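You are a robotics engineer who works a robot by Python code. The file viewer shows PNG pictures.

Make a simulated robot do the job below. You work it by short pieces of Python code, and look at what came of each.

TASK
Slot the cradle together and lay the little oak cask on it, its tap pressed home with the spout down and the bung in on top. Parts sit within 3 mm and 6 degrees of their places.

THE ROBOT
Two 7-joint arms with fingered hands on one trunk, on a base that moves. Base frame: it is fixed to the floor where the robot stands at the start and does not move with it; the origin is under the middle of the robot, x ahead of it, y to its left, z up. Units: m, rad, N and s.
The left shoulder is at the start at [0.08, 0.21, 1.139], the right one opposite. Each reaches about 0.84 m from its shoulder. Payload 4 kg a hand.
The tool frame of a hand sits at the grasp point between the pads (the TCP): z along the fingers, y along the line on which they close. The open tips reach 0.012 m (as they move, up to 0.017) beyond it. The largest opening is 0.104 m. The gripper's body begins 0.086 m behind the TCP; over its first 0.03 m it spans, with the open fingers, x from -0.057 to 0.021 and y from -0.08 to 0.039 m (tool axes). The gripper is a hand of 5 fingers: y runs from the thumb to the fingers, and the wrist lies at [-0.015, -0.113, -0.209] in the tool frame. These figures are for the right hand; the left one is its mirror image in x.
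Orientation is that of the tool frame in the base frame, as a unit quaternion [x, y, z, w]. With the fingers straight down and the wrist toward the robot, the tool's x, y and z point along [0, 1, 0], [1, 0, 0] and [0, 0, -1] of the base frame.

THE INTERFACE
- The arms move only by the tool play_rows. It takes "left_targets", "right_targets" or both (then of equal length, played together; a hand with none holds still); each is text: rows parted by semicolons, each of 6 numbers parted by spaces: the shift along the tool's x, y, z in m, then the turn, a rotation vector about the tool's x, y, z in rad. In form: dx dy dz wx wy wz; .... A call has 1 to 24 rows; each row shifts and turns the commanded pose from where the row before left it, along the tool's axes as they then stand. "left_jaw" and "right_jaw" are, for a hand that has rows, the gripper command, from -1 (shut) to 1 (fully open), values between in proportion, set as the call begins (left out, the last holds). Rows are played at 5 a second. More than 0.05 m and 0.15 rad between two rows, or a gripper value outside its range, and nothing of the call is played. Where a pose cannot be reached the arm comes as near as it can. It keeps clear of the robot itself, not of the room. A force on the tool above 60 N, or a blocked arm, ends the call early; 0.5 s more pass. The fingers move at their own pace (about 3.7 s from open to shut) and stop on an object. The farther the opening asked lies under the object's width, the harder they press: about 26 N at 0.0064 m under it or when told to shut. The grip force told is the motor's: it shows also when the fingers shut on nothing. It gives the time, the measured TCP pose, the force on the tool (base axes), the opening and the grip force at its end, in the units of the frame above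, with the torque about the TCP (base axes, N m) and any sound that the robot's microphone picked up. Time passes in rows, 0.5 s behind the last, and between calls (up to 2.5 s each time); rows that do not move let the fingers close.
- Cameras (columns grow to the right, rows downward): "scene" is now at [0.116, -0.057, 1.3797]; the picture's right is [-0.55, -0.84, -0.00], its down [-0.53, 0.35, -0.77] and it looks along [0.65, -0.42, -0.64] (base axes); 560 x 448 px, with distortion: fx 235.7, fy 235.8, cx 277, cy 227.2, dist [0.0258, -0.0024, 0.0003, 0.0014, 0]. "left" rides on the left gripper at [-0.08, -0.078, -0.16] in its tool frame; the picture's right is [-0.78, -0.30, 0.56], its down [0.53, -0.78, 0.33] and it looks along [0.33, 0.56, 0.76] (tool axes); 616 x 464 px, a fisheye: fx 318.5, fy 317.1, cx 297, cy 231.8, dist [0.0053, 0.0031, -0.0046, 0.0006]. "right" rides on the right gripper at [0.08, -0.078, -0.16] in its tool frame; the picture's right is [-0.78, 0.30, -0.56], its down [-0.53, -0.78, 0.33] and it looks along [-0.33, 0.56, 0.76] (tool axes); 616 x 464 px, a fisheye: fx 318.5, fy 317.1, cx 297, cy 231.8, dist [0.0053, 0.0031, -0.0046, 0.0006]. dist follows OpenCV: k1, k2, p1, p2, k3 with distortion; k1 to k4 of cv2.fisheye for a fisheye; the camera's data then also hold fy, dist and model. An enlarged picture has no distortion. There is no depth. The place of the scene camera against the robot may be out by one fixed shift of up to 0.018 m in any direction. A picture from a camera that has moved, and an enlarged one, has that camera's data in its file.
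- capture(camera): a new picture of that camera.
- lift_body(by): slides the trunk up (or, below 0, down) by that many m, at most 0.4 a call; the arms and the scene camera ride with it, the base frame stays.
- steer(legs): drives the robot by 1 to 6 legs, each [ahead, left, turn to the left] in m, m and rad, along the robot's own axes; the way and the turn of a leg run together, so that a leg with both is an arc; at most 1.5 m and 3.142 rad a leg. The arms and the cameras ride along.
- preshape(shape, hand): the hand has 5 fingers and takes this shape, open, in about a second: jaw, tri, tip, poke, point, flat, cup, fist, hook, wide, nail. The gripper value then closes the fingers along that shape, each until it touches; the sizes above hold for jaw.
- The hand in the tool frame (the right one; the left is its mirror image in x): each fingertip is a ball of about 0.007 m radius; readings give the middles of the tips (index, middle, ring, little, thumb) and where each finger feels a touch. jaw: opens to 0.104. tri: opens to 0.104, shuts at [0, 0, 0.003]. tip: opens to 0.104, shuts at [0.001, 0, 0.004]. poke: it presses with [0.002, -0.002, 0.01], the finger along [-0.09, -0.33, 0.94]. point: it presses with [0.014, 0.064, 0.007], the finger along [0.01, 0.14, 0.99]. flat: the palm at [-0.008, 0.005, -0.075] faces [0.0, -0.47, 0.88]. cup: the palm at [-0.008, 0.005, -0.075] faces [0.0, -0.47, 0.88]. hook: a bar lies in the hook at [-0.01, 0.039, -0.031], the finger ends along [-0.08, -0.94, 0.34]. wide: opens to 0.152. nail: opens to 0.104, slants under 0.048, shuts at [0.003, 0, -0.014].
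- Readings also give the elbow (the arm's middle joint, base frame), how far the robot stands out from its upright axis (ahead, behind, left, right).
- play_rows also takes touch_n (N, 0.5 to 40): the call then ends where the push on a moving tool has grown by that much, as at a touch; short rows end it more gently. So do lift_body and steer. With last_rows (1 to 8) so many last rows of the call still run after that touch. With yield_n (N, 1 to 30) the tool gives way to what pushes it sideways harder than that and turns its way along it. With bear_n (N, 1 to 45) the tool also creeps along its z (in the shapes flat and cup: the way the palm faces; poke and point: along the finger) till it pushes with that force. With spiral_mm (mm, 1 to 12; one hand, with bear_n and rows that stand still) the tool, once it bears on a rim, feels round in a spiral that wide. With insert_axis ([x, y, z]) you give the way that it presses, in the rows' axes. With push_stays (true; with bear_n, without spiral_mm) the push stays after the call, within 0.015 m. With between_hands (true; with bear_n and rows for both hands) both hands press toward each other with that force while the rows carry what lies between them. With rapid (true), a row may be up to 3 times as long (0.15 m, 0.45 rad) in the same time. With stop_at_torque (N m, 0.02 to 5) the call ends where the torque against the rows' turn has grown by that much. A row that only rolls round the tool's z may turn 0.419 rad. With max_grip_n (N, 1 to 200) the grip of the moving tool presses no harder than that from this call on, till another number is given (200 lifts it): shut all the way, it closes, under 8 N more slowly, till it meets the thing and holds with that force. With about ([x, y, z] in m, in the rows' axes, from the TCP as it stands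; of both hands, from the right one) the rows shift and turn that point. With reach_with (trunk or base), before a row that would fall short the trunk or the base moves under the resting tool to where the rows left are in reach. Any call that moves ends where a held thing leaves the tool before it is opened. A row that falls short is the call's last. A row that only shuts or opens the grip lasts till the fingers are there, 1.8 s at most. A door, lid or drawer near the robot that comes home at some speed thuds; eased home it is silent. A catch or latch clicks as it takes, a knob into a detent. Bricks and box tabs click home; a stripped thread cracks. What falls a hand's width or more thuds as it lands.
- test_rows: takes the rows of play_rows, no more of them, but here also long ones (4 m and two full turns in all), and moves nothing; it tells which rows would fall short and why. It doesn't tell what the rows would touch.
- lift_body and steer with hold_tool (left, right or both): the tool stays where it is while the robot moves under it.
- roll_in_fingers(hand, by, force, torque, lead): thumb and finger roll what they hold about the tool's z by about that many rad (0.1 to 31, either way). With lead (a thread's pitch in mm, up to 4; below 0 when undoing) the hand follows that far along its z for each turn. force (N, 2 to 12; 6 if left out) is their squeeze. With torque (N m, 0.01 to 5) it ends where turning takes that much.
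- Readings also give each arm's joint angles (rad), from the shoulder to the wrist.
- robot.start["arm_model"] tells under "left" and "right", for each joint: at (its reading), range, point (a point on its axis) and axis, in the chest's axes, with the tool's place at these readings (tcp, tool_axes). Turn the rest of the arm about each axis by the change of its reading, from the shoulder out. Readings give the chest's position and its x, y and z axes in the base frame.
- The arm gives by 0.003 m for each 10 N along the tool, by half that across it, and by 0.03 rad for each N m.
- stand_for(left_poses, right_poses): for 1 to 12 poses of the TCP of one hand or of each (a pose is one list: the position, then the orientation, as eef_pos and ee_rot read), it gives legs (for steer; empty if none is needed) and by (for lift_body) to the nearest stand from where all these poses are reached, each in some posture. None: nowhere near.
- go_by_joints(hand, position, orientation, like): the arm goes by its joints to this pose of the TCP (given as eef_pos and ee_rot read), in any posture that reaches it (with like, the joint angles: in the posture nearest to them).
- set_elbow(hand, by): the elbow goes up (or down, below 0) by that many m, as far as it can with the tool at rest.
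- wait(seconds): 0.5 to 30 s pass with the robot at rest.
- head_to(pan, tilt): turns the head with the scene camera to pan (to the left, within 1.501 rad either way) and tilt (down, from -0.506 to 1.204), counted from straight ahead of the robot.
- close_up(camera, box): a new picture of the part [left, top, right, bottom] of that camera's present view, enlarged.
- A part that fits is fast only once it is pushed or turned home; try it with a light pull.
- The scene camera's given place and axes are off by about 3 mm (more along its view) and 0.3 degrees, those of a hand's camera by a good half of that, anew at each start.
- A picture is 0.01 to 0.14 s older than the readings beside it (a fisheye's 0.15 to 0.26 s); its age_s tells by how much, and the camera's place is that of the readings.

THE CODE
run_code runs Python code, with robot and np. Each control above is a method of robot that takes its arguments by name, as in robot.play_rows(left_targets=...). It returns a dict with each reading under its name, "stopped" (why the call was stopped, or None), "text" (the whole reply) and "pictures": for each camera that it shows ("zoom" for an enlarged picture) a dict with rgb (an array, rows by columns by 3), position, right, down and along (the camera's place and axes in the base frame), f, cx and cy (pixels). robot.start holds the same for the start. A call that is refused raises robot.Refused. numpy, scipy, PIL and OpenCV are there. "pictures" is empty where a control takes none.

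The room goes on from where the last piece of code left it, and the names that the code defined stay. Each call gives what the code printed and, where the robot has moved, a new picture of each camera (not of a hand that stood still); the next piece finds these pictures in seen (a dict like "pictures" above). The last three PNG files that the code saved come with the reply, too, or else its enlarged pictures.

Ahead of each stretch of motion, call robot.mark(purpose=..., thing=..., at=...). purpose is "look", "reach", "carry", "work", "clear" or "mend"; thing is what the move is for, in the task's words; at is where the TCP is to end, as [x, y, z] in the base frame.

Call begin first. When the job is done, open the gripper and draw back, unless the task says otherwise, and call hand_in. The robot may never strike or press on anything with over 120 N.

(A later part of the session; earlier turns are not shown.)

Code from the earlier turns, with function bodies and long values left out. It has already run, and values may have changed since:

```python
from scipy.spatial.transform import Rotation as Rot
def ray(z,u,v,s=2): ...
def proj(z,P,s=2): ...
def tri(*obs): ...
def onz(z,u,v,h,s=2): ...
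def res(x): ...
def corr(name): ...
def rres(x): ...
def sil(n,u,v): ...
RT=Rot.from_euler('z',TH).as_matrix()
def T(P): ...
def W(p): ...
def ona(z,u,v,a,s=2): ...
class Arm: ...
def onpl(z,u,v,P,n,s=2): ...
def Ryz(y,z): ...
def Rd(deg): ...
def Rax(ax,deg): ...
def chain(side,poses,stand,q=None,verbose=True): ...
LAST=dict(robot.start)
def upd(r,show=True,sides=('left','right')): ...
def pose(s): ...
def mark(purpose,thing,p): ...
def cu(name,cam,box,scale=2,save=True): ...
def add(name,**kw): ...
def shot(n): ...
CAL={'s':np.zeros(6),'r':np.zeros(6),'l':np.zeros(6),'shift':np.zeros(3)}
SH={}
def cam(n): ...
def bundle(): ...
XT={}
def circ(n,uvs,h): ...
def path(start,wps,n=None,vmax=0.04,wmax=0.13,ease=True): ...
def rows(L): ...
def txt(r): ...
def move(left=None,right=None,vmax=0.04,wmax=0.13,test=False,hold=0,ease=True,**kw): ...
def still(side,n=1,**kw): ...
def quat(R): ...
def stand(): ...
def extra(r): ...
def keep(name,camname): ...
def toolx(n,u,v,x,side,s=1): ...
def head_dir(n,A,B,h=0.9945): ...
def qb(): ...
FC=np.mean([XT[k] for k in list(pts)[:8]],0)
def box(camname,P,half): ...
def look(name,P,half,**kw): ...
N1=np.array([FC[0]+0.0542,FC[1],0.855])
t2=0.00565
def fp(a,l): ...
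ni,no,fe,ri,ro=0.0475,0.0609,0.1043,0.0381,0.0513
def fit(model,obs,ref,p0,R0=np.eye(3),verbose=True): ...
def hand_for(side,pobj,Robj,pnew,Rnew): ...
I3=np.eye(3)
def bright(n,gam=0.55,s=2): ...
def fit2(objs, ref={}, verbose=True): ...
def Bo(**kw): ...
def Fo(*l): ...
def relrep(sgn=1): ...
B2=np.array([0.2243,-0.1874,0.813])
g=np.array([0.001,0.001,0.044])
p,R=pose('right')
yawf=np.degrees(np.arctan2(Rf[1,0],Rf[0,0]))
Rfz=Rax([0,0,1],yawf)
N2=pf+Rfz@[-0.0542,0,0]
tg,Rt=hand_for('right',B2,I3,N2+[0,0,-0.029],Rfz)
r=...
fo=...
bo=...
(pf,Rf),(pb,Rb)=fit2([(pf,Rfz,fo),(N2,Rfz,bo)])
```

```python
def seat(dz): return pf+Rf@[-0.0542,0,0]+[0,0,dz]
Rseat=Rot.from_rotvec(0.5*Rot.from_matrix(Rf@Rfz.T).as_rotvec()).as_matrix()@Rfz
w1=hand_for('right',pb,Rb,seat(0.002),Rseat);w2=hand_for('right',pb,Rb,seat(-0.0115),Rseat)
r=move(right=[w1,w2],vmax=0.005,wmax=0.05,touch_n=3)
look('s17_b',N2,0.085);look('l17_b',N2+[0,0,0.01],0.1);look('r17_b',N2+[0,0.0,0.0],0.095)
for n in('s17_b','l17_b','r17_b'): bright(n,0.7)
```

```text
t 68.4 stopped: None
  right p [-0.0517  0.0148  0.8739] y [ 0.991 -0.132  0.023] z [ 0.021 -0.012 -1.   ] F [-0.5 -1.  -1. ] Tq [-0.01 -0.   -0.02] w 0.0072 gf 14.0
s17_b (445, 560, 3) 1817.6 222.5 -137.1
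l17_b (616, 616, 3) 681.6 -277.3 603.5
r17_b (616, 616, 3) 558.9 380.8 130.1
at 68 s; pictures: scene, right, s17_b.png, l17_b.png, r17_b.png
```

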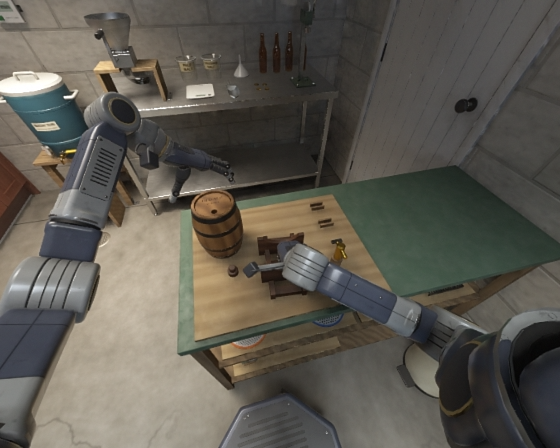

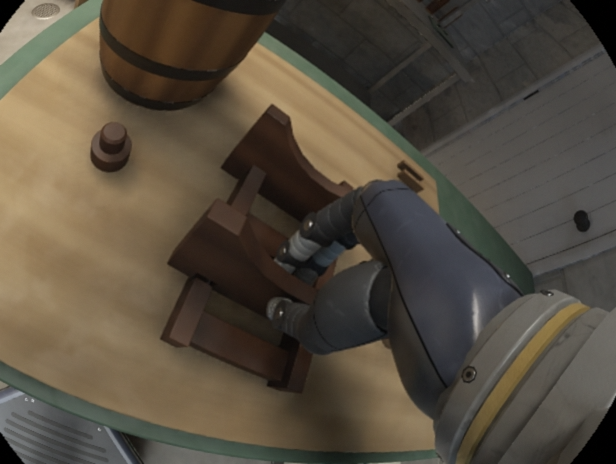

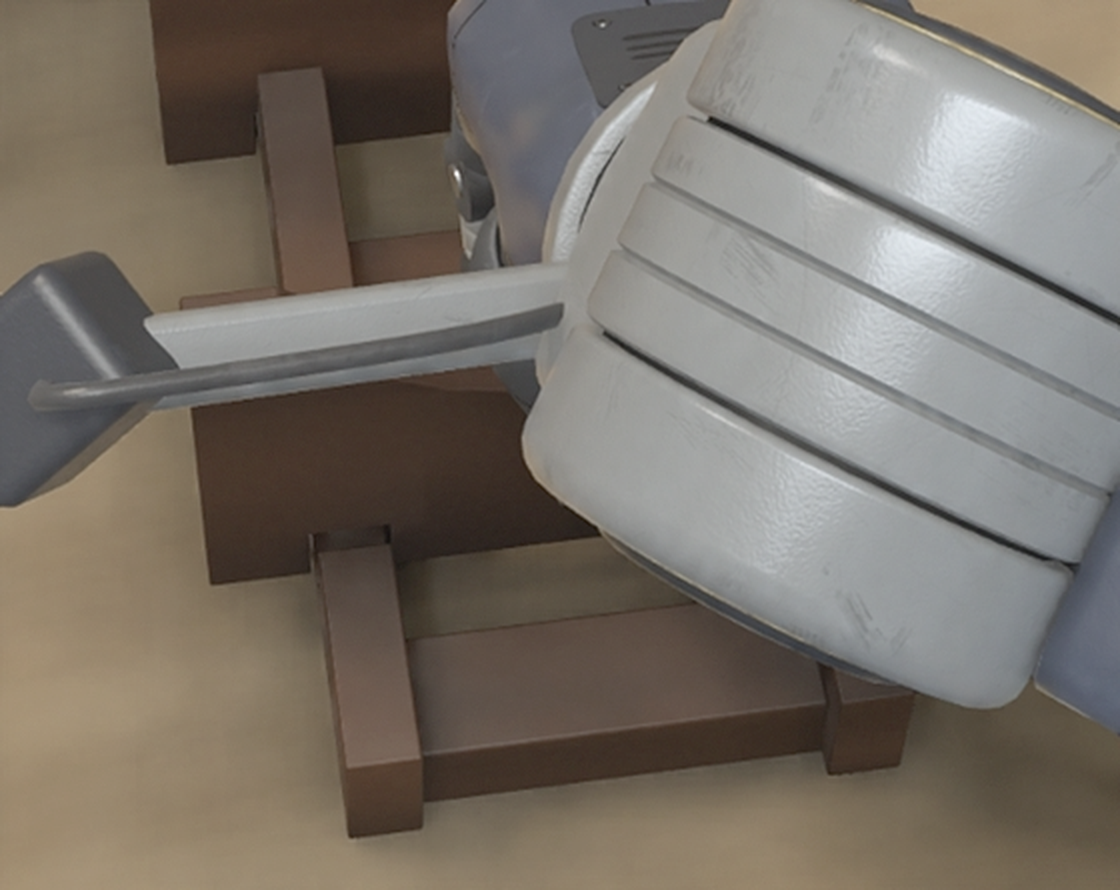

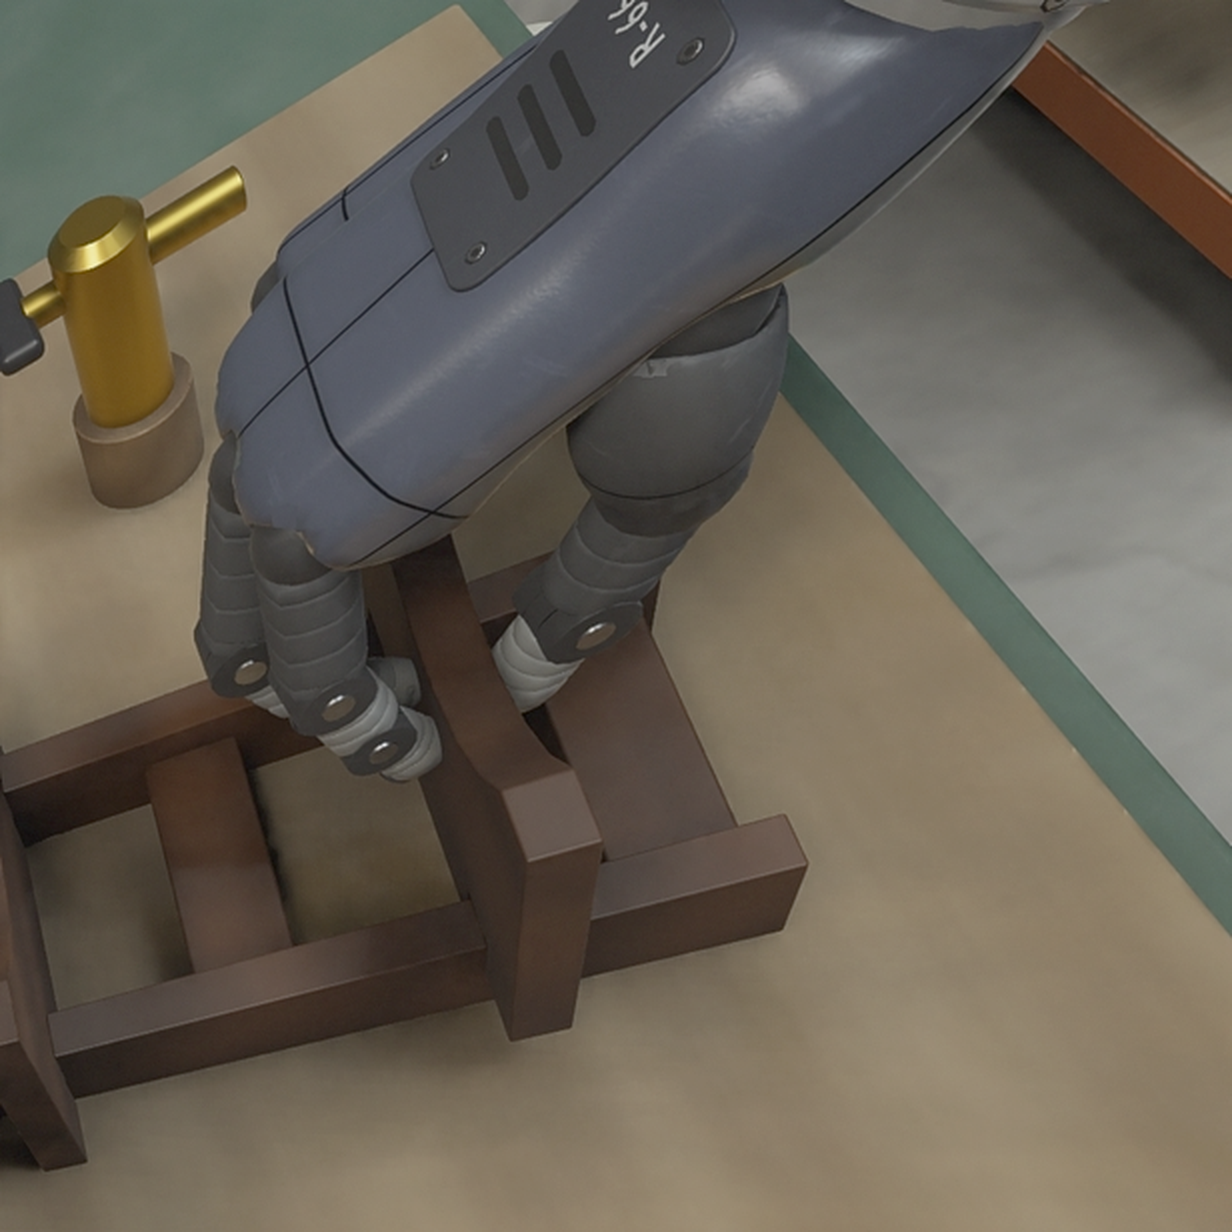

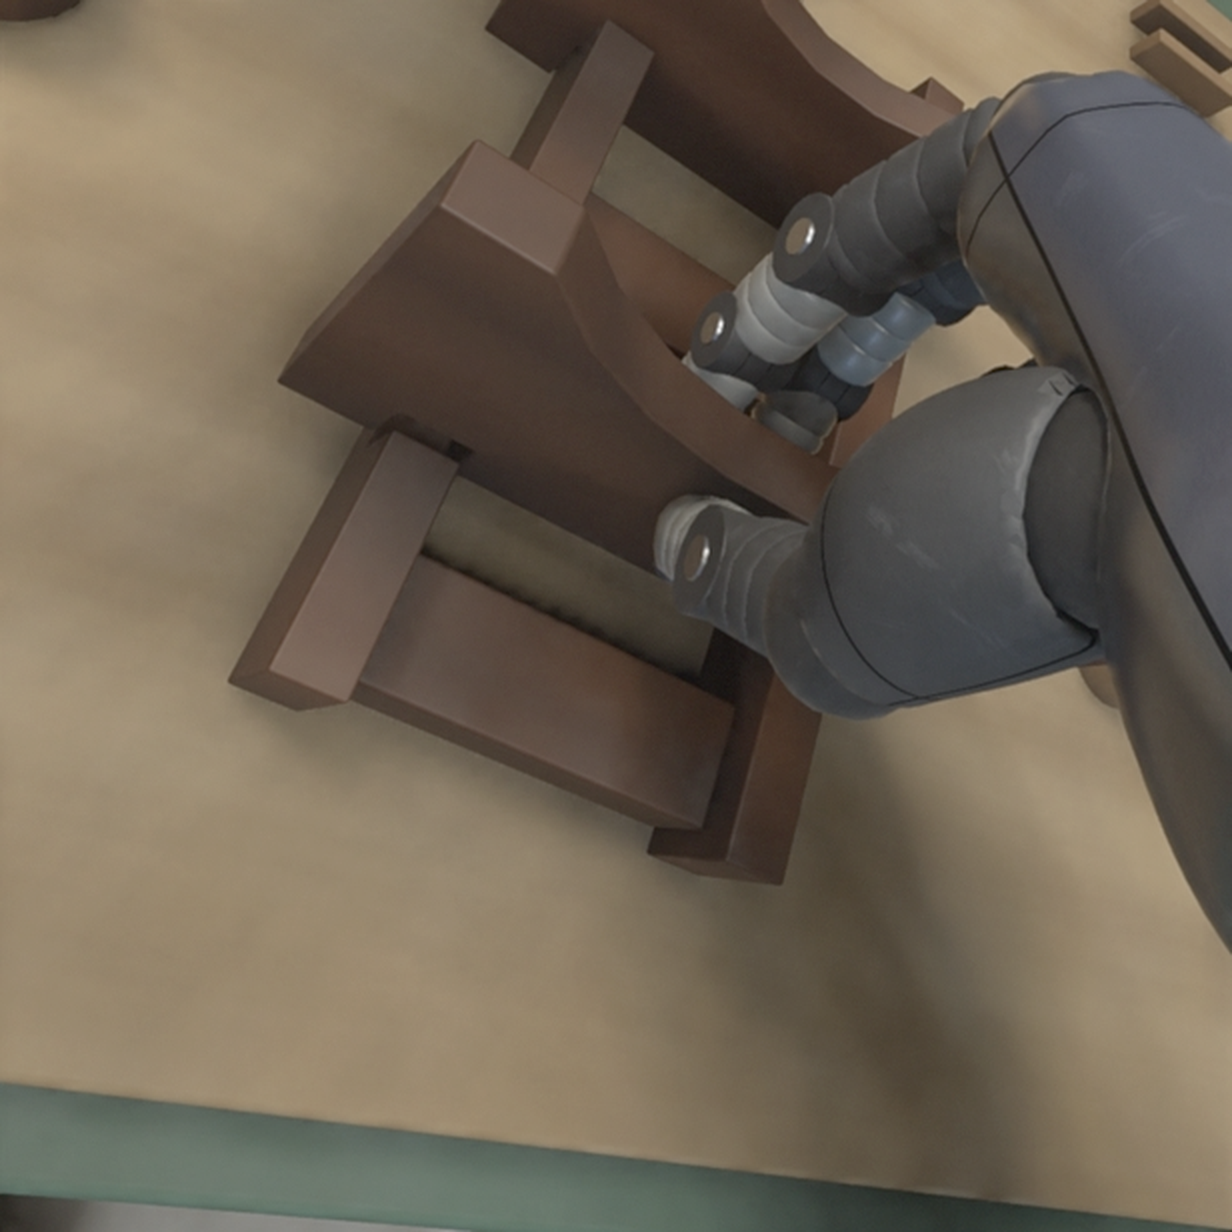

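```python
fo={'s17_b':fo['s16_b'],'l17_b':fo['l16_b'][:6],
'r17_b':Fo((ni,ro,608,19),(ni,ri,655,52),(-no,ro,392,430),(-no,ri,461,464),(-fe,ro,270,667),(-fe,ri,349,702),(-fe,-ri,725,863),(-fe,-ro,782,886))}
bo={'s17_b':Bo(FBL=(211,586),BTL=(180,298)),'l17_b':Bo(FTL=(602,839),BTL=(526,862),FHL=(572,768),BHL=(499,791),FBL=(572,1026),BBL=(509,1042)),
'r17_b':Bo(FBL=(277,379),FTL=(440,206),BTL=(477,139),FHL=(555,275),BHL=(586,210))}
(pf,Rf),(pb,Rb)=fit2([(pf,Rfz,fo),(N2,Rfz,bo)]);relrep(-1)
rp=Rf.T@(pb-pf)
assert abs(rp[0]+0.0542)<0.002
w1=hand_for('right',pb,Rb,seat(-0.013),Rseat);w2=hand_for('right',pb,Rb,seat(-0.034),Rseat)
mark('work','the second cradle board',w2[0]+[0,0,0.004])
r=move(right=[w1,w2],vmax=0.003,wmax=0.025,touch_n=7);extra(r)
```

```text
obj 0 [0.0016 0.0078 0.8417] [-0.38 -0.39  0.05]
obj 1 [-0.0513  0.0137  0.8301] [0.05 0.03 0.22]
rms 0.68 max 2.2 {'l17': array([ 0.1,  0.5, -0.5,  0.3, -0.6, -1.3]), 'r17': array([-0.8, -0.9,  1.2, -0.5,  0.7,  1.3]), 's17': array([ 0.7,  0.5, -0.7,  1.8, -1. ,  0.4])}
rel [ 0.0008  0.0004 -0.0112] [0.3818 0.4632 0.1706]
[0.0008 0.0003 0.0036]
[0.0011 0.0003 0.003 ]
t 70.8 stopped: stopped in row 9 (right hand): the force on the tool changed by as much as was asked; the commanded pose now lies on the row's line, as far along as the tool got
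  right p [-0.0526  0.0149  0.8559] y [ 0.991 -0.132  0.031] z [ 0.028 -0.023 -0.999] F [1.3 0.1 0.8] Tq [ 0.01 -0.01  0.03] w 0.0071 gf 14.2
left_shape: wide
left_fingertips: [[-0.0064, 0.0754, -0.0084], [0.0109, 0.0785, -0.0081], [0.0288, 0.0775, -0.012], [0.0447, 0.0738, -0.033], [-0.001, -0.0778, -0.0104]]
left_joint angles: [0.129, 1.295, -0.581, 0.826, 1.131, -1.588, -0.862]
right_shape: tri
right_fingertips: [[0.0089, 0.01, 0.0036], [-0.0079, 0.0103, 0.0043], [-0.0247, -0.0039, -0.0649], [-0.0374, -0.0056, -0.0708], [-0.0004, -0.0117, 0.0028]]
right_touch: [[0.009, 0.0055, 0.0041], [-0.0092, 0.0059, 0.0032], -, -, [0.0007, -0.0062, 0.0032]]
right_joint angles: [0.937, 0.618, -1.681, 1.944, 0.04, -1.48, 1.025]
right joints allow a turn about the tool's z of: [0.873, -4.014]
stopped in row 9 (right hand): the force on the tool changed by as much as was asked; the commanded pose now lies on the row's line, as far along as the tool got
at 71 s; pictures: scene, right
```

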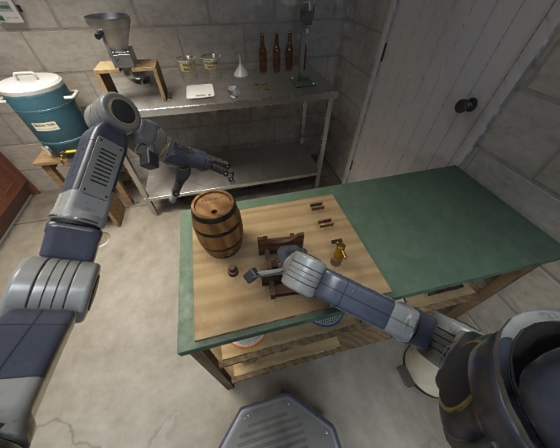

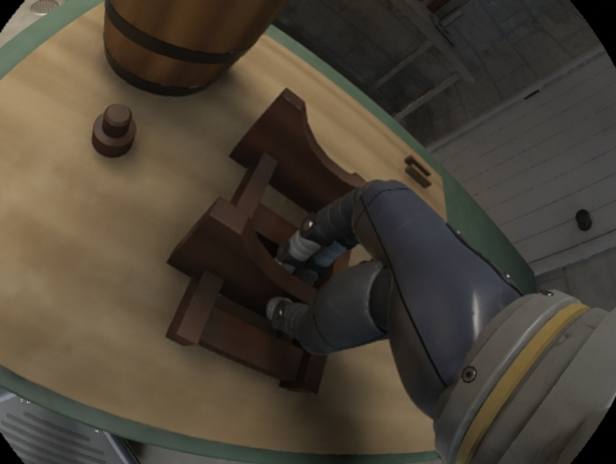

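```python
p,R=pose('right')
mark('clear','the second cradle board',p+[0,0,0.06])
r=still('right',right_jaw=-0.15)
TAP=np.array([-0.0254,-0.1585,0.904]);gt=TAP+[0,0.001,-0.027]
PN=np.array([0,-0.47,0.883]);PN/=np.linalg.norm(PN);PF=np.array([0,PN[2],-PN[1]])
def palm(side,P,n,f):
    n=np.array(n,float);n/=np.linalg.norm(n);f=np.array(f,float);f-=n*(f@n);f/=np.linalg.norm(f)
    R=Ryz(PF[1]*f+PN[1]*n,PF[2]*f+PN[2]*n)
    return (np.array(P)-R@[0.008 if side=='left' else -0.008,0.005,-0.075],R)
LW=palm('left',[0.145,0.315,1.01],[0,-1,0],[0.1,0,-1])
pl,Rl=pose('left')
wl=[(pl+[0,0.05,0.02],Rd(-35)),([0.125,0.29,1.06],Rax([1,0,0],-25)@Rd(15)),([0.135,0.27,1.02],Rax([1,0,0],-50)@Rd(60)),LW]
wr=[(p+[0,0,0.03],R),(p+[0,-0.02,0.068],Rd(5)),(gt+[0,0.01,0.068],Rd(80)),(gt+[0,0,0.04],Rd(90))]
chain('left',[(str(i),*w) for i,w in enumerate(wl)],stand(),q=np.array(LAST['left_joint angles']))
chain('right',[(str(i),*w) for i,w in enumerate(wr+[(gt,Rd(90))])],stand(),q=np.array(LAST['right_joint angles']))
rt=move(left=wl,right=wr,test=True)
```

```text
t 72.4 stopped: None
  right p [-0.0525  0.0148  0.8555] y [ 0.991 -0.132  0.031] z [ 0.028 -0.023 -0.999] F [ 0.2  0.7 -0.5] Tq [-0.02  0.   -0.03] w 0.0437 gf 0.0
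l 0          err   0.0 margin 0.55 j6 [ 0.37  1.26 -0.84  1.23  0.98 -1.45 -0.03] elbow [-0.16  0.47  1.12]
l 1          err   0.0 margin 0.56 j6 [ 0.55  1.19 -0.9   1.39  0.86 -1.45  0.92] elbow [-0.2   0.51  1.1 ]
l 2          err   0.0 margin 0.46 j6 [ 0.46  1.21 -0.9   1.12  1.05 -1.55  1.61] elbow [-0.18  0.49  1.1 ]
l 3          err   0.0 margin 0.46 j6 [ 0.32  1.24 -0.85  0.74  1.21 -1.55  1.8 ] elbow [-0.16  0.46  1.11]
r 0          err   0.0 margin 0.45 j6 [ 0.81  0.34 -1.32  1.99 -0.1  -1.56  0.69] elbow [-0.37 -0.15  0.94]
r 1          err   0.0 margin 0.39 j6 [ 0.69  0.33 -0.94  2.06  0.13 -1.62  0.28] elbow [-0.36 -0.13  0.93]
r 2          err   0.0 margin 0.27 j6 [ 1.02  0.97 -0.97  1.35  1.45 -1.73 -1.22] elbow [-0.31 -0.28  1.04]
r 3          err   0.0 margin 0.33 j6 [ 1.03  1.07 -1.17  1.22  1.61 -1.67 -1.45] elbow [-0.3  -0.3   1.07]
r 4          err   0.0 margin 0.39 j6 [ 1.03  1.01 -1.22  1.16  1.57 -1.61 -1.53] elbow [-0.31 -0.29  1.06]
25 every row is in reach
left fingertips at the last pose, as now bent (base frame): [[0.916, -0.245, 0.918], [0.9, -0.24, 0.914], [0.885, -0.231, 0.914], [0.874, -0.21, 0.925], [0.874, -0.307, 1.053]]
right fingertips at the last pose, as now bent (base frame): [[0.587, -0.574, 0.913], [0.603, -0.579, 0.913], [0.607, -0.619, 0.973], [0.617, -0.623, 0.98], [0.576, -0.632, 0.914]]
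at 72 s; pictures: scene, right
```

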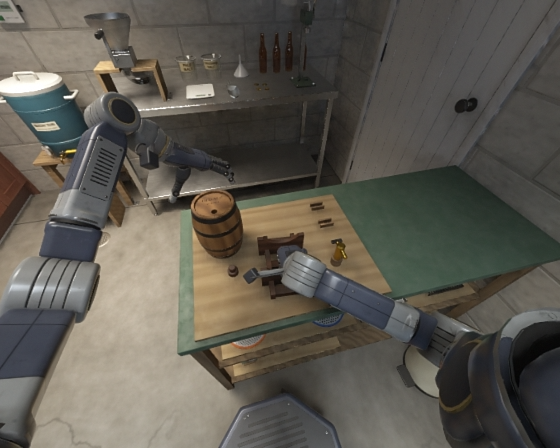

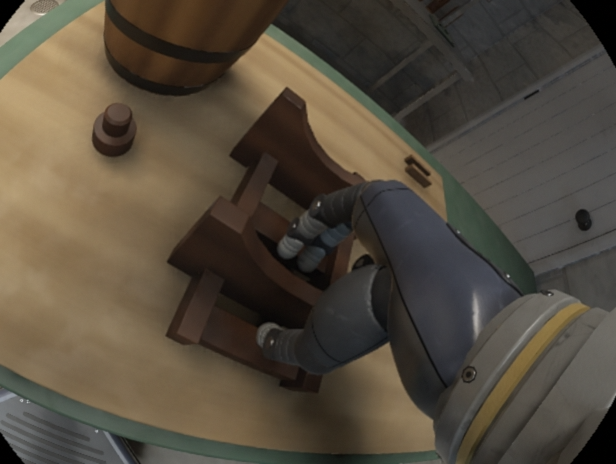

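```python
CKc=np.array([0.131,0.177,0.9072])
def cask_d(P,c=None,ax=np.array([0,0,1.])):
    c=CKc if c is None else c
    d=np.atleast_2d(P)-c;h=d@ax;r=np.linalg.norm(d-np.outer(h,ax),axis=1)
    rr=0.0725-0.0145*(np.clip(h,-.095,.095)/0.095)**2
    dr=r-rr;dh=np.abs(h)-0.095
    return np.where((dr>0)&(dh>0),np.hypot(dr,dh),np.maximum(dr,dh))
def flatpts(side):
    s=1 if side=='right' else -1
    return np.array([np.array([s*x,0.005,-0.075])+PF*f+PN*0.009 for x in np.linspace(-0.061,0.049,6) for f in np.linspace(-0.06,0.122,8)])
L=path(pose('left'),wl);dm=[cask_d(p+flatpts('left')@R.T).min() for p,R in L];print(np.round(dm,3));assert min(dm)>0.02
mark('reach','the tap',gt)
r=upd(robot.preshape(shape='flat',hand='left'),False)
r=move(left=wl,right=wr,right_jaw=0.0,wmax=0.14);extra(r)
look('s18_b',fp(0,-0.05)+[0,0,0.03],0.16);look('r18_b',TAP+[0,0,-0.02],0.06);look('s18_c',[0.14,0.27,1.0],0.14)
for n in('s18_b','r18_b','s18_c'): bright(n,0.7)
```

```text
[0.064 0.064 0.066 0.069 0.072 0.075 0.076 0.08  0.083 0.088 0.093 0.1   0.107 0.114 0.117 0.116 0.115 0.111 0.107 0.104 0.099 0.094 0.086 0.074 0.062 0.057]
t 79.2 stopped: None
  left p [0.1577 0.2446 0.9784] y [ 0.091  0.468 -0.879] z [ 0.044 -0.884 -0.466] F [-0.2 -0.2 -0.4] Tq [0.01 0.   0.  ] w 0.0961 gf 0.0
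  right p [-0.0264 -0.1571  0.9173] y [0.005 1.    0.006] z [ 0.001  0.006 -1.   ] F [-0.2  0.3 -0.4] Tq [-0.01  0.01  0.02] w 0.05 gf 0.0
left_shape: flat
left_fingertips: [[-0.0113, 0.0964, -0.0245], [0.0113, 0.1062, -0.0202], [0.0317, 0.0951, -0.0208], [0.0553, 0.076, -0.0375], [-0.0401, 0.0559, -0.0475]]
left_joint angles: [0.096, 1.126, -0.143, 0.742, 0.581, -1.737, 1.651]
right_shape: tri
right_fingertips: [[0.009, 0.0325, 0.0041], [-0.0079, 0.0327, 0.0046], [-0.0253, -0.0069, -0.0554], [-0.0358, -0.0086, -0.0618], [-0.0001, -0.0341, 0.0035]]
right_joint angles: [1.07, 1.133, -1.286, 1.237, 1.71, -1.599, -1.445]
left joints allow a turn about the tool's z of: [2.618, -0.349]
right joints allow a turn about the tool's z of: [4.014, -1.745]
s18_b (445, 560, 3) 993.0 187.9 135.5
r18_b (616, 616, 3) 993.4 431.7 58.4
s18_c (445, 560, 3) 1120.6 761.9 332.5
at 79 s; pictures: scene, right, left, s18_b.png, r18_b.png, s18_c.png
```

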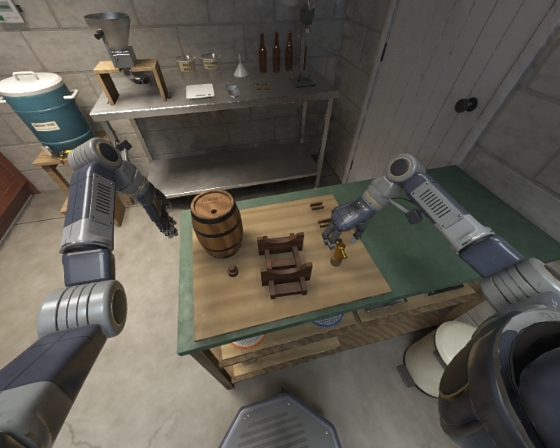

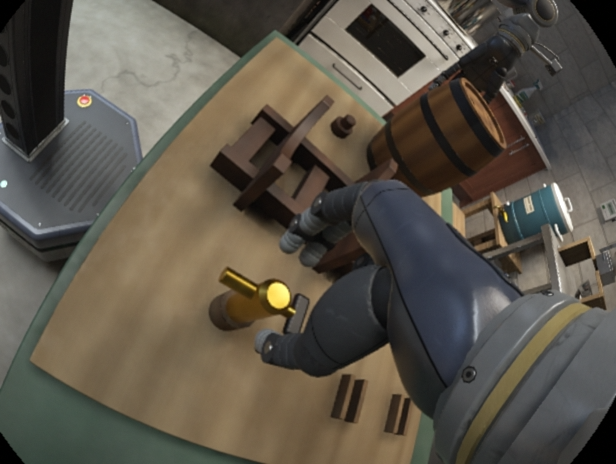

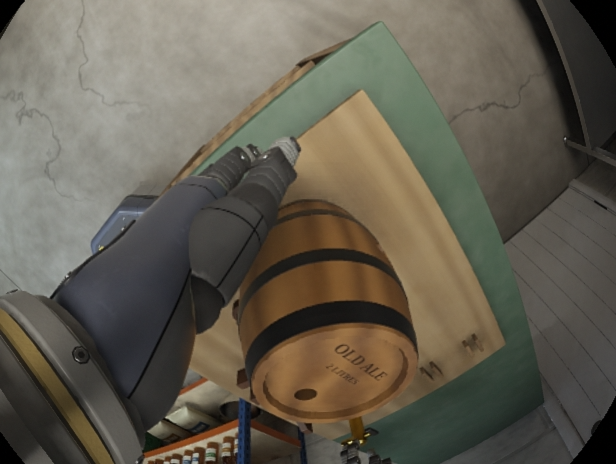

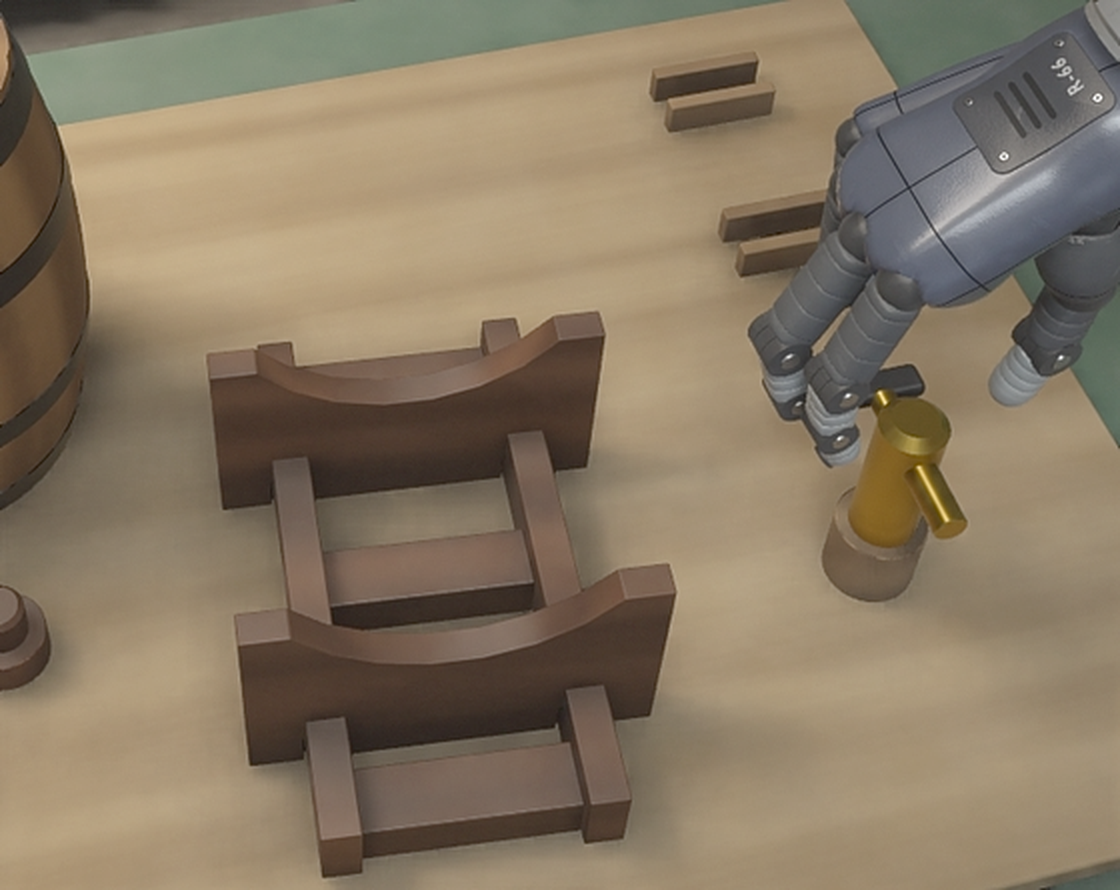

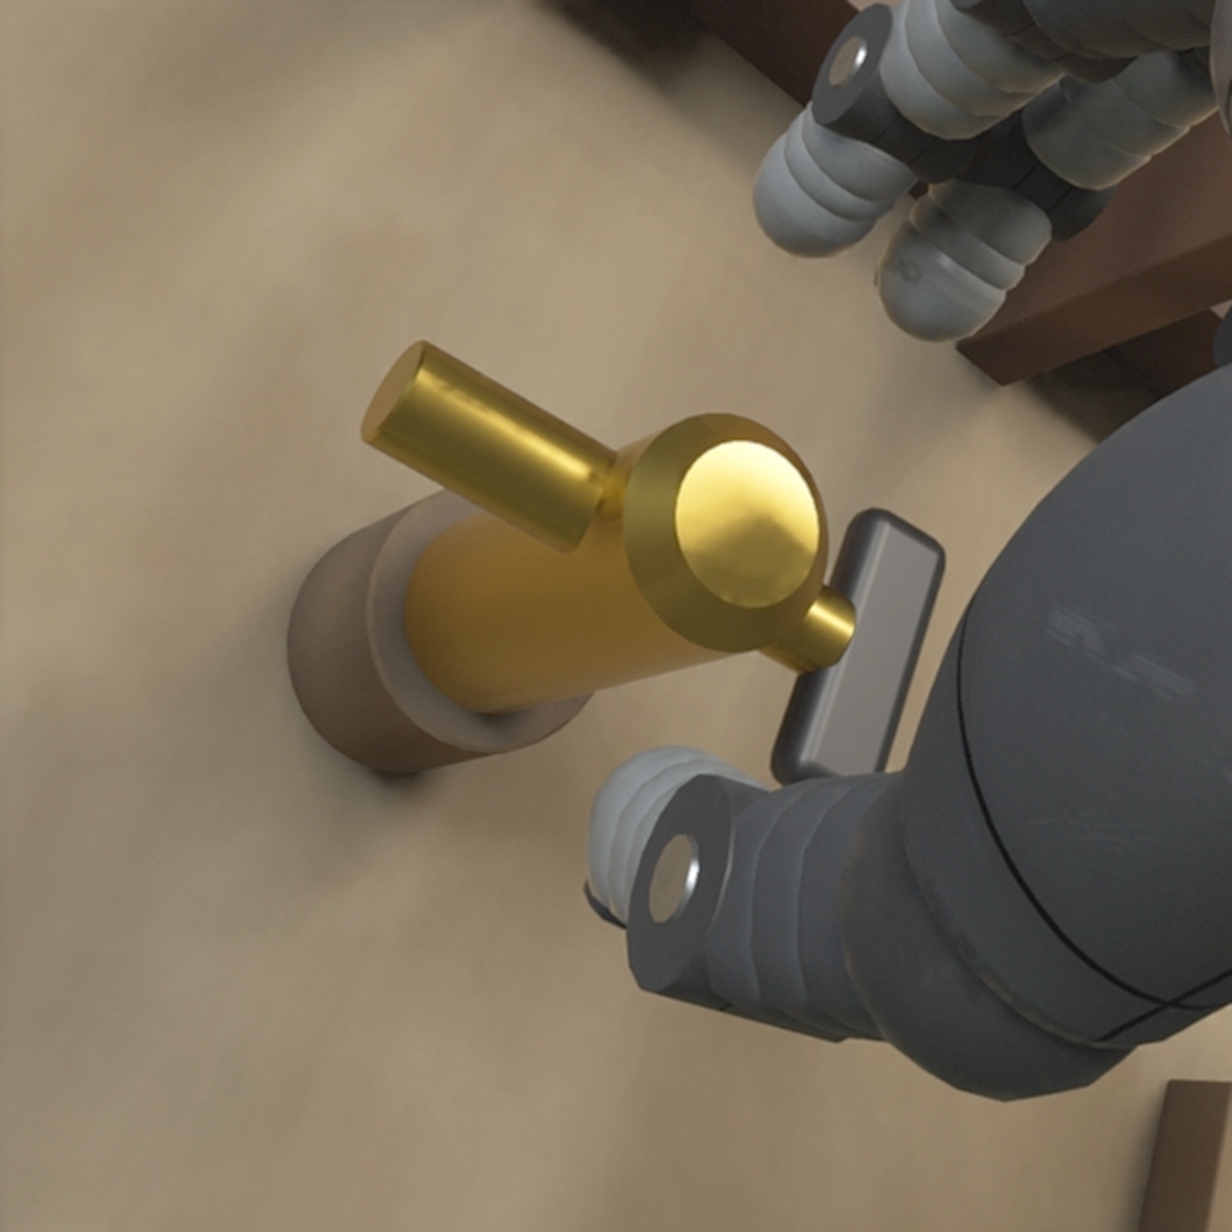

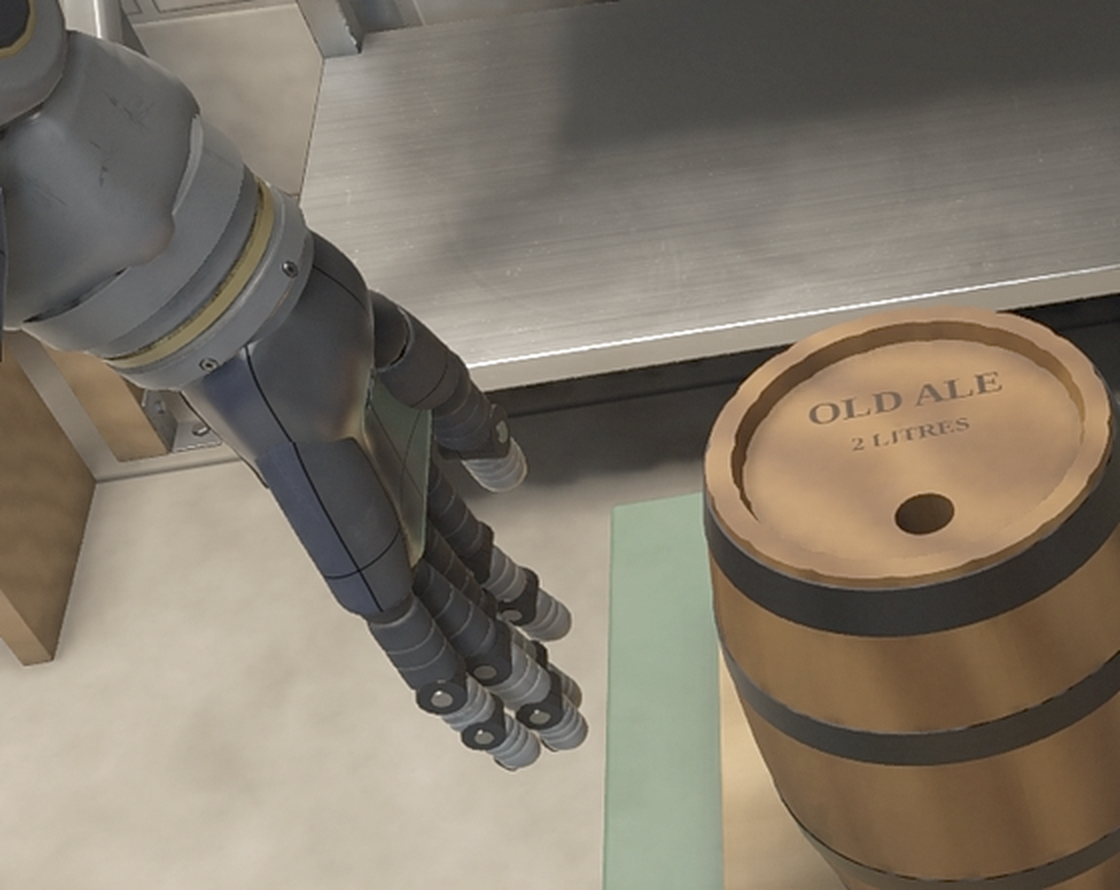

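```python
fo={'s18_b':Fo((ni,ro,273,461),(ni,ri,307,457),(ni,-ri,508,435),(ni,-ro,542,431),(-no,ro,306,722),(-no,ri,344,718),(-no,-ri,566,690),(-no,-ro,604,686),(-fe,ro,319,840),(-fe,ri,361,835),(-fe,-ri,591,805),(-fe,-ro,631,799))}
b1={'s18_b':Bo(FBL=(222,510),FBR=(587,466),FTL=(208,378),BTL=(206,355),FTR=(605,334),BTR=(599,311))}
b2={'s18_b':Bo(FBL=(251,766),FBR=(650,715),FTL=(237,647),BTL=(234,616),FTR=(676,593),BTR=(668,563))}
(pf,Rf),o1,o2=fit2([(pf,Rfz,fo),(N1,Rfz,b1),(N2,Rfz,b2)])
pb,Rb=o1;relrep(1);pb,Rb=o2;relrep(-1)
print('tap',T(onz(cam('r18_b'),748,523,0.9038)),T(onz(cam('r18_b'),393,391,0.8878)),T(onz(cam('s18_b'),917,418,0.9038)))
look('l18_h',[0.125,0.177,1.0],0.06);look('s18_h',[0.13,0.177,1.0],0.06)
```

```text
obj 0 [-0.0008  0.0062  0.8448] [ 0.19 -0.05 -0.08]
obj 1 [0.0529 0.001  0.8166] [ 0.19 -0.09  0.27]
obj 2 [-0.0538  0.0117  0.8142] [-0.04 -0.18 -0.02]
rms 0.34 max 0.93 {'s18': array([-0., -0.,  0., -0., -0., -0.])}
rel [-0.0003  0.0004 -0.0282] [ 0.0056 -0.0329  0.3478]
[-0.0005  0.0004 -0.0137]
[ 0.      0.0004 -0.0137]
rel [ 0.0009 -0.0002 -0.0305] [-0.2176 -0.1481  0.0598]
[ 0.0009 -0.0002 -0.0162]
[ 0.001  -0.0002 -0.0159]
tap [-0.0248 -0.1564  0.9038] [-0.0602 -0.1565  0.8878] [-0.0259 -0.1595  0.9038]
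l18_h (616, 616, 3) 861.8 201.4 -197.3
s18_h (445, 560, 3) 2505.3 985.8 500.4
at 79 s; pictures: l18_h.png, s18_h.png
```

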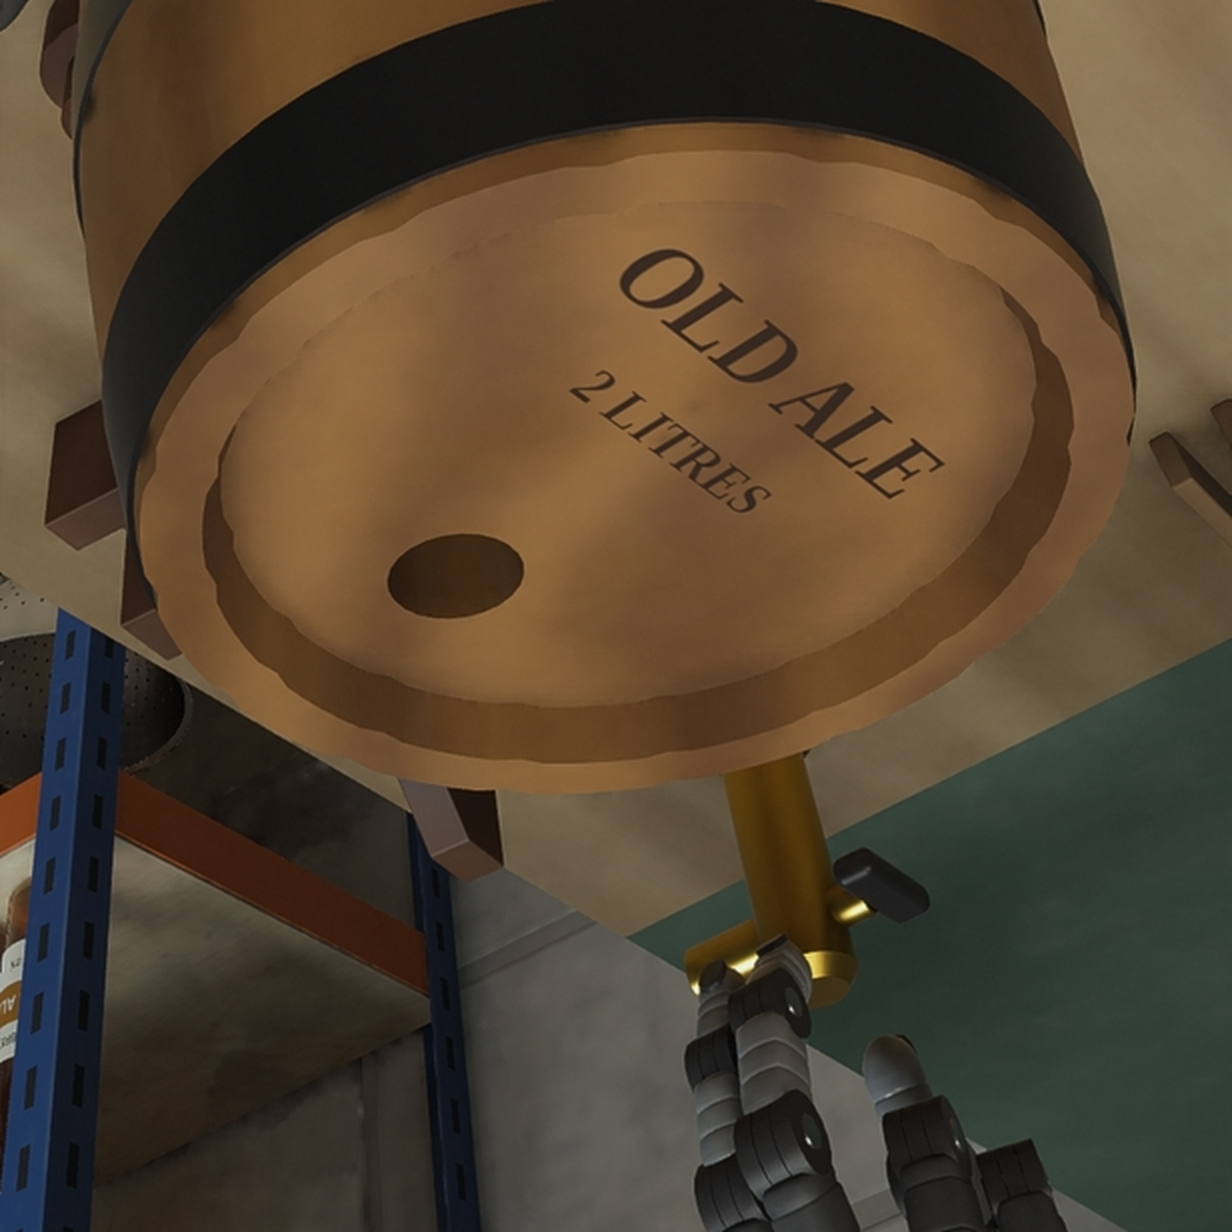

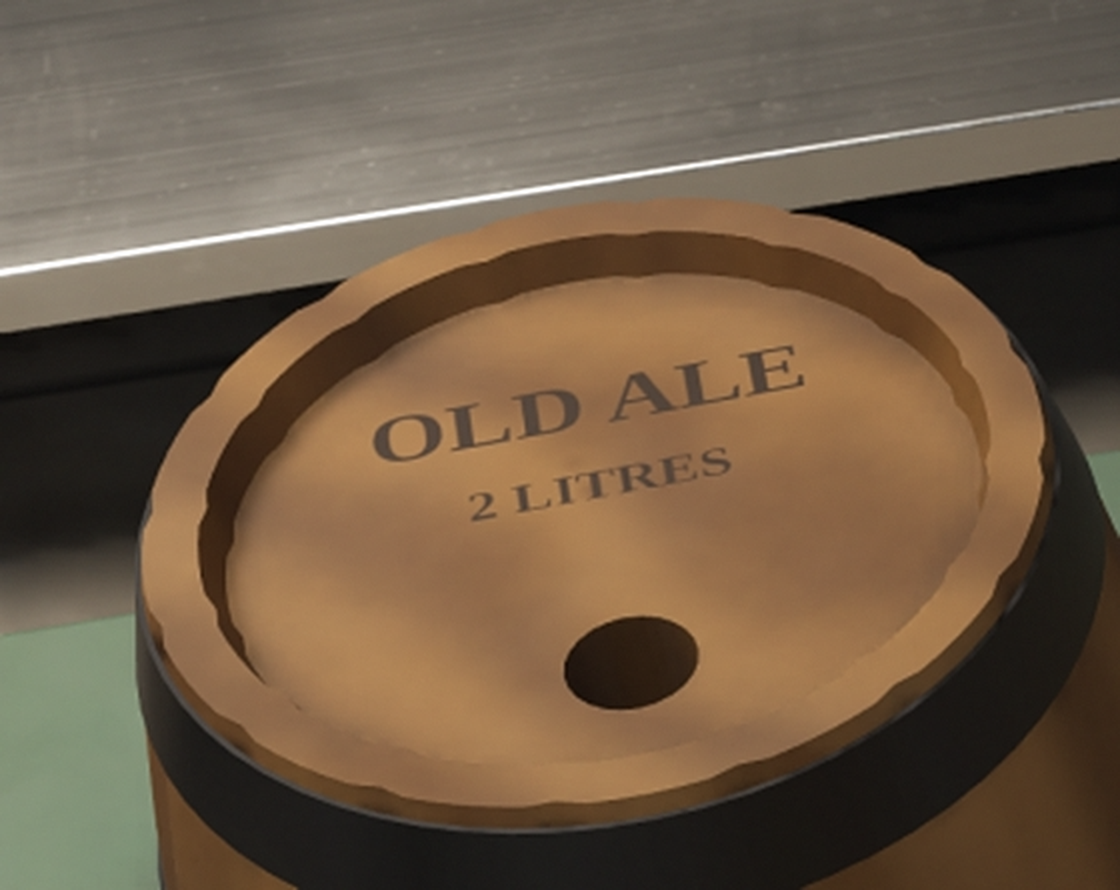

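```python
add('r18_b',taptop=(748,523),spout=(393,391));add('s18_b',taptop=(917,418),spout=(950,525))
add('l18_h',hole3=(456,576),E3=(903,499),two3=(569,391));add('s18_h',hole3=(631,662),E3=(805,385),two3=(471,521))
add('r15_b',b2TL=(449,358),b2TLb=(498,279),b2BL=(286,541))
qb();print(CAL,SH['r18'],SH['l18'])
for k in('taptop','spout','hole3','E3','two3','bungtop'):print(k,XT[k])
print(toolx('r18_b',812,195,0.009,'right',2),toolx('r18_b',940,277,-0.0085,'right',2))
print('heading',head_dir('s18_h',(451,452),(805,385)),head_dir('l18_h',(667,323),(903,499)))
p,R=pose('right');tt=XT['taptop']-SH['r18'][:3]@RT;print('tap in tool',(tt-p)@R)
gt=tt+[0,0.0005,-0.027];print(gt)
assert np.linalg.norm(gt[:2]-p[:2])<0.005
mark('reach','the tap',gt)
r=move(right=[(gt,Rd(90))],vmax=0.012,right_jaw=-0.2)
r=still('right',right_jaw=-1,max_grip_n=20);extra(r)
look('r19_b',TAP+[0,0,-0.03],0.06);look('s19_b',TAP+[0,0,-0.03],0.06)
```

```text
{'s': array([-0.0019, -0.0005,  0.0013,  0.0018, -0.008 , -0.0018]), 'r': array([ 0.0015, -0.0014, -0.0036,  0.0041, -0.0002, -0.0016]), 'l': array([ 0.0003, -0.0011,  0.0032,  0.0002, -0.0038, -0.0008]), 'shift': array([ 0.0004, -0.0037,  0.008 ])} [-0.0002 -0.0005 -0.0003 -0.0004  0.0002 -0.0001] [-0.0002  0.0002 -0.0004  0.0004 -0.0001 -0.0002]
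taptop [-0.0257 -0.1579  0.9054]
spout [-0.0608 -0.1581  0.8895]
hole3 [0.1052 0.1772 0.9963]
E3 [0.1537 0.1502 0.9965]
two3 [0.1365 0.1957 0.9968]
bungtop [0.0139 0.1613 0.8478]
[0.009  0.032  0.0047] [-0.0085  0.0322  0.0044]
heading 2.0829924693706374 3.181830730595223
tap in tool [-0.0007 -0.0002  0.0116]
[-0.0256 -0.1568  0.8787]
t 80.5 stopped: None
  right p [-0.0249 -0.1582  0.8779] y [ 0.001  1.    -0.001] z [-0.006 -0.001 -1.   ] F [ 0.1 -0.3  0. ] Tq [ 0.02 -0.03 -0.03] w 0.0394 gf 0.1
t 82.2 stopped: None
  right p [-0.0249 -0.1586  0.8776] y [ 0.003  1.    -0.001] z [-0.006 -0.001 -1.   ] F [-0.5 -0.1  0.1] Tq [ 0.01 -0.01  0.  ] w 0.0152 gf 15.6
left_mean force: [-0.21, -0.04, 0.1]
left_shape: flat
left_fingertips: [[-0.0113, 0.0964, -0.0245], [0.0113, 0.1062, -0.0202], [0.0317, 0.0951, -0.0208], [0.0553, 0.076, -0.0375], [-0.0401, 0.0559, -0.0475]]
left_joint angles: [0.096, 1.126, -0.143, 0.74, 0.581, -1.737, 1.651]
right_mean force: [-0.11, 0.19, 0.08]
right_shape: tri
right_fingertips: [[0.0089, 0.0136, 0.0059], [-0.0091, 0.0146, 0.0033], [-0.0249, -0.0072, -0.0603], [-0.0357, -0.0065, -0.0656], [-0.0003, -0.0181, 0.0027]]
right_touch: [[0.0054, 0.0094, 0.0055], [-0.0068, 0.0108, 0.004], -, -, [-0.0001, -0.0128, 0.0026]]
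right_joint angles: [1.058, 1.07, -1.312, 1.183, 1.655, -1.559, -1.51]
right joints allow a turn about the tool's z of: [2.967, -1.745]
r19_b (616, 616, 3) 898.2 348.6 119.2
s19_b (445, 560, 3) 2700.3 -410.6 -9.2
at 82 s; pictures: scene, right, r19_b.png, s19_b.png
```

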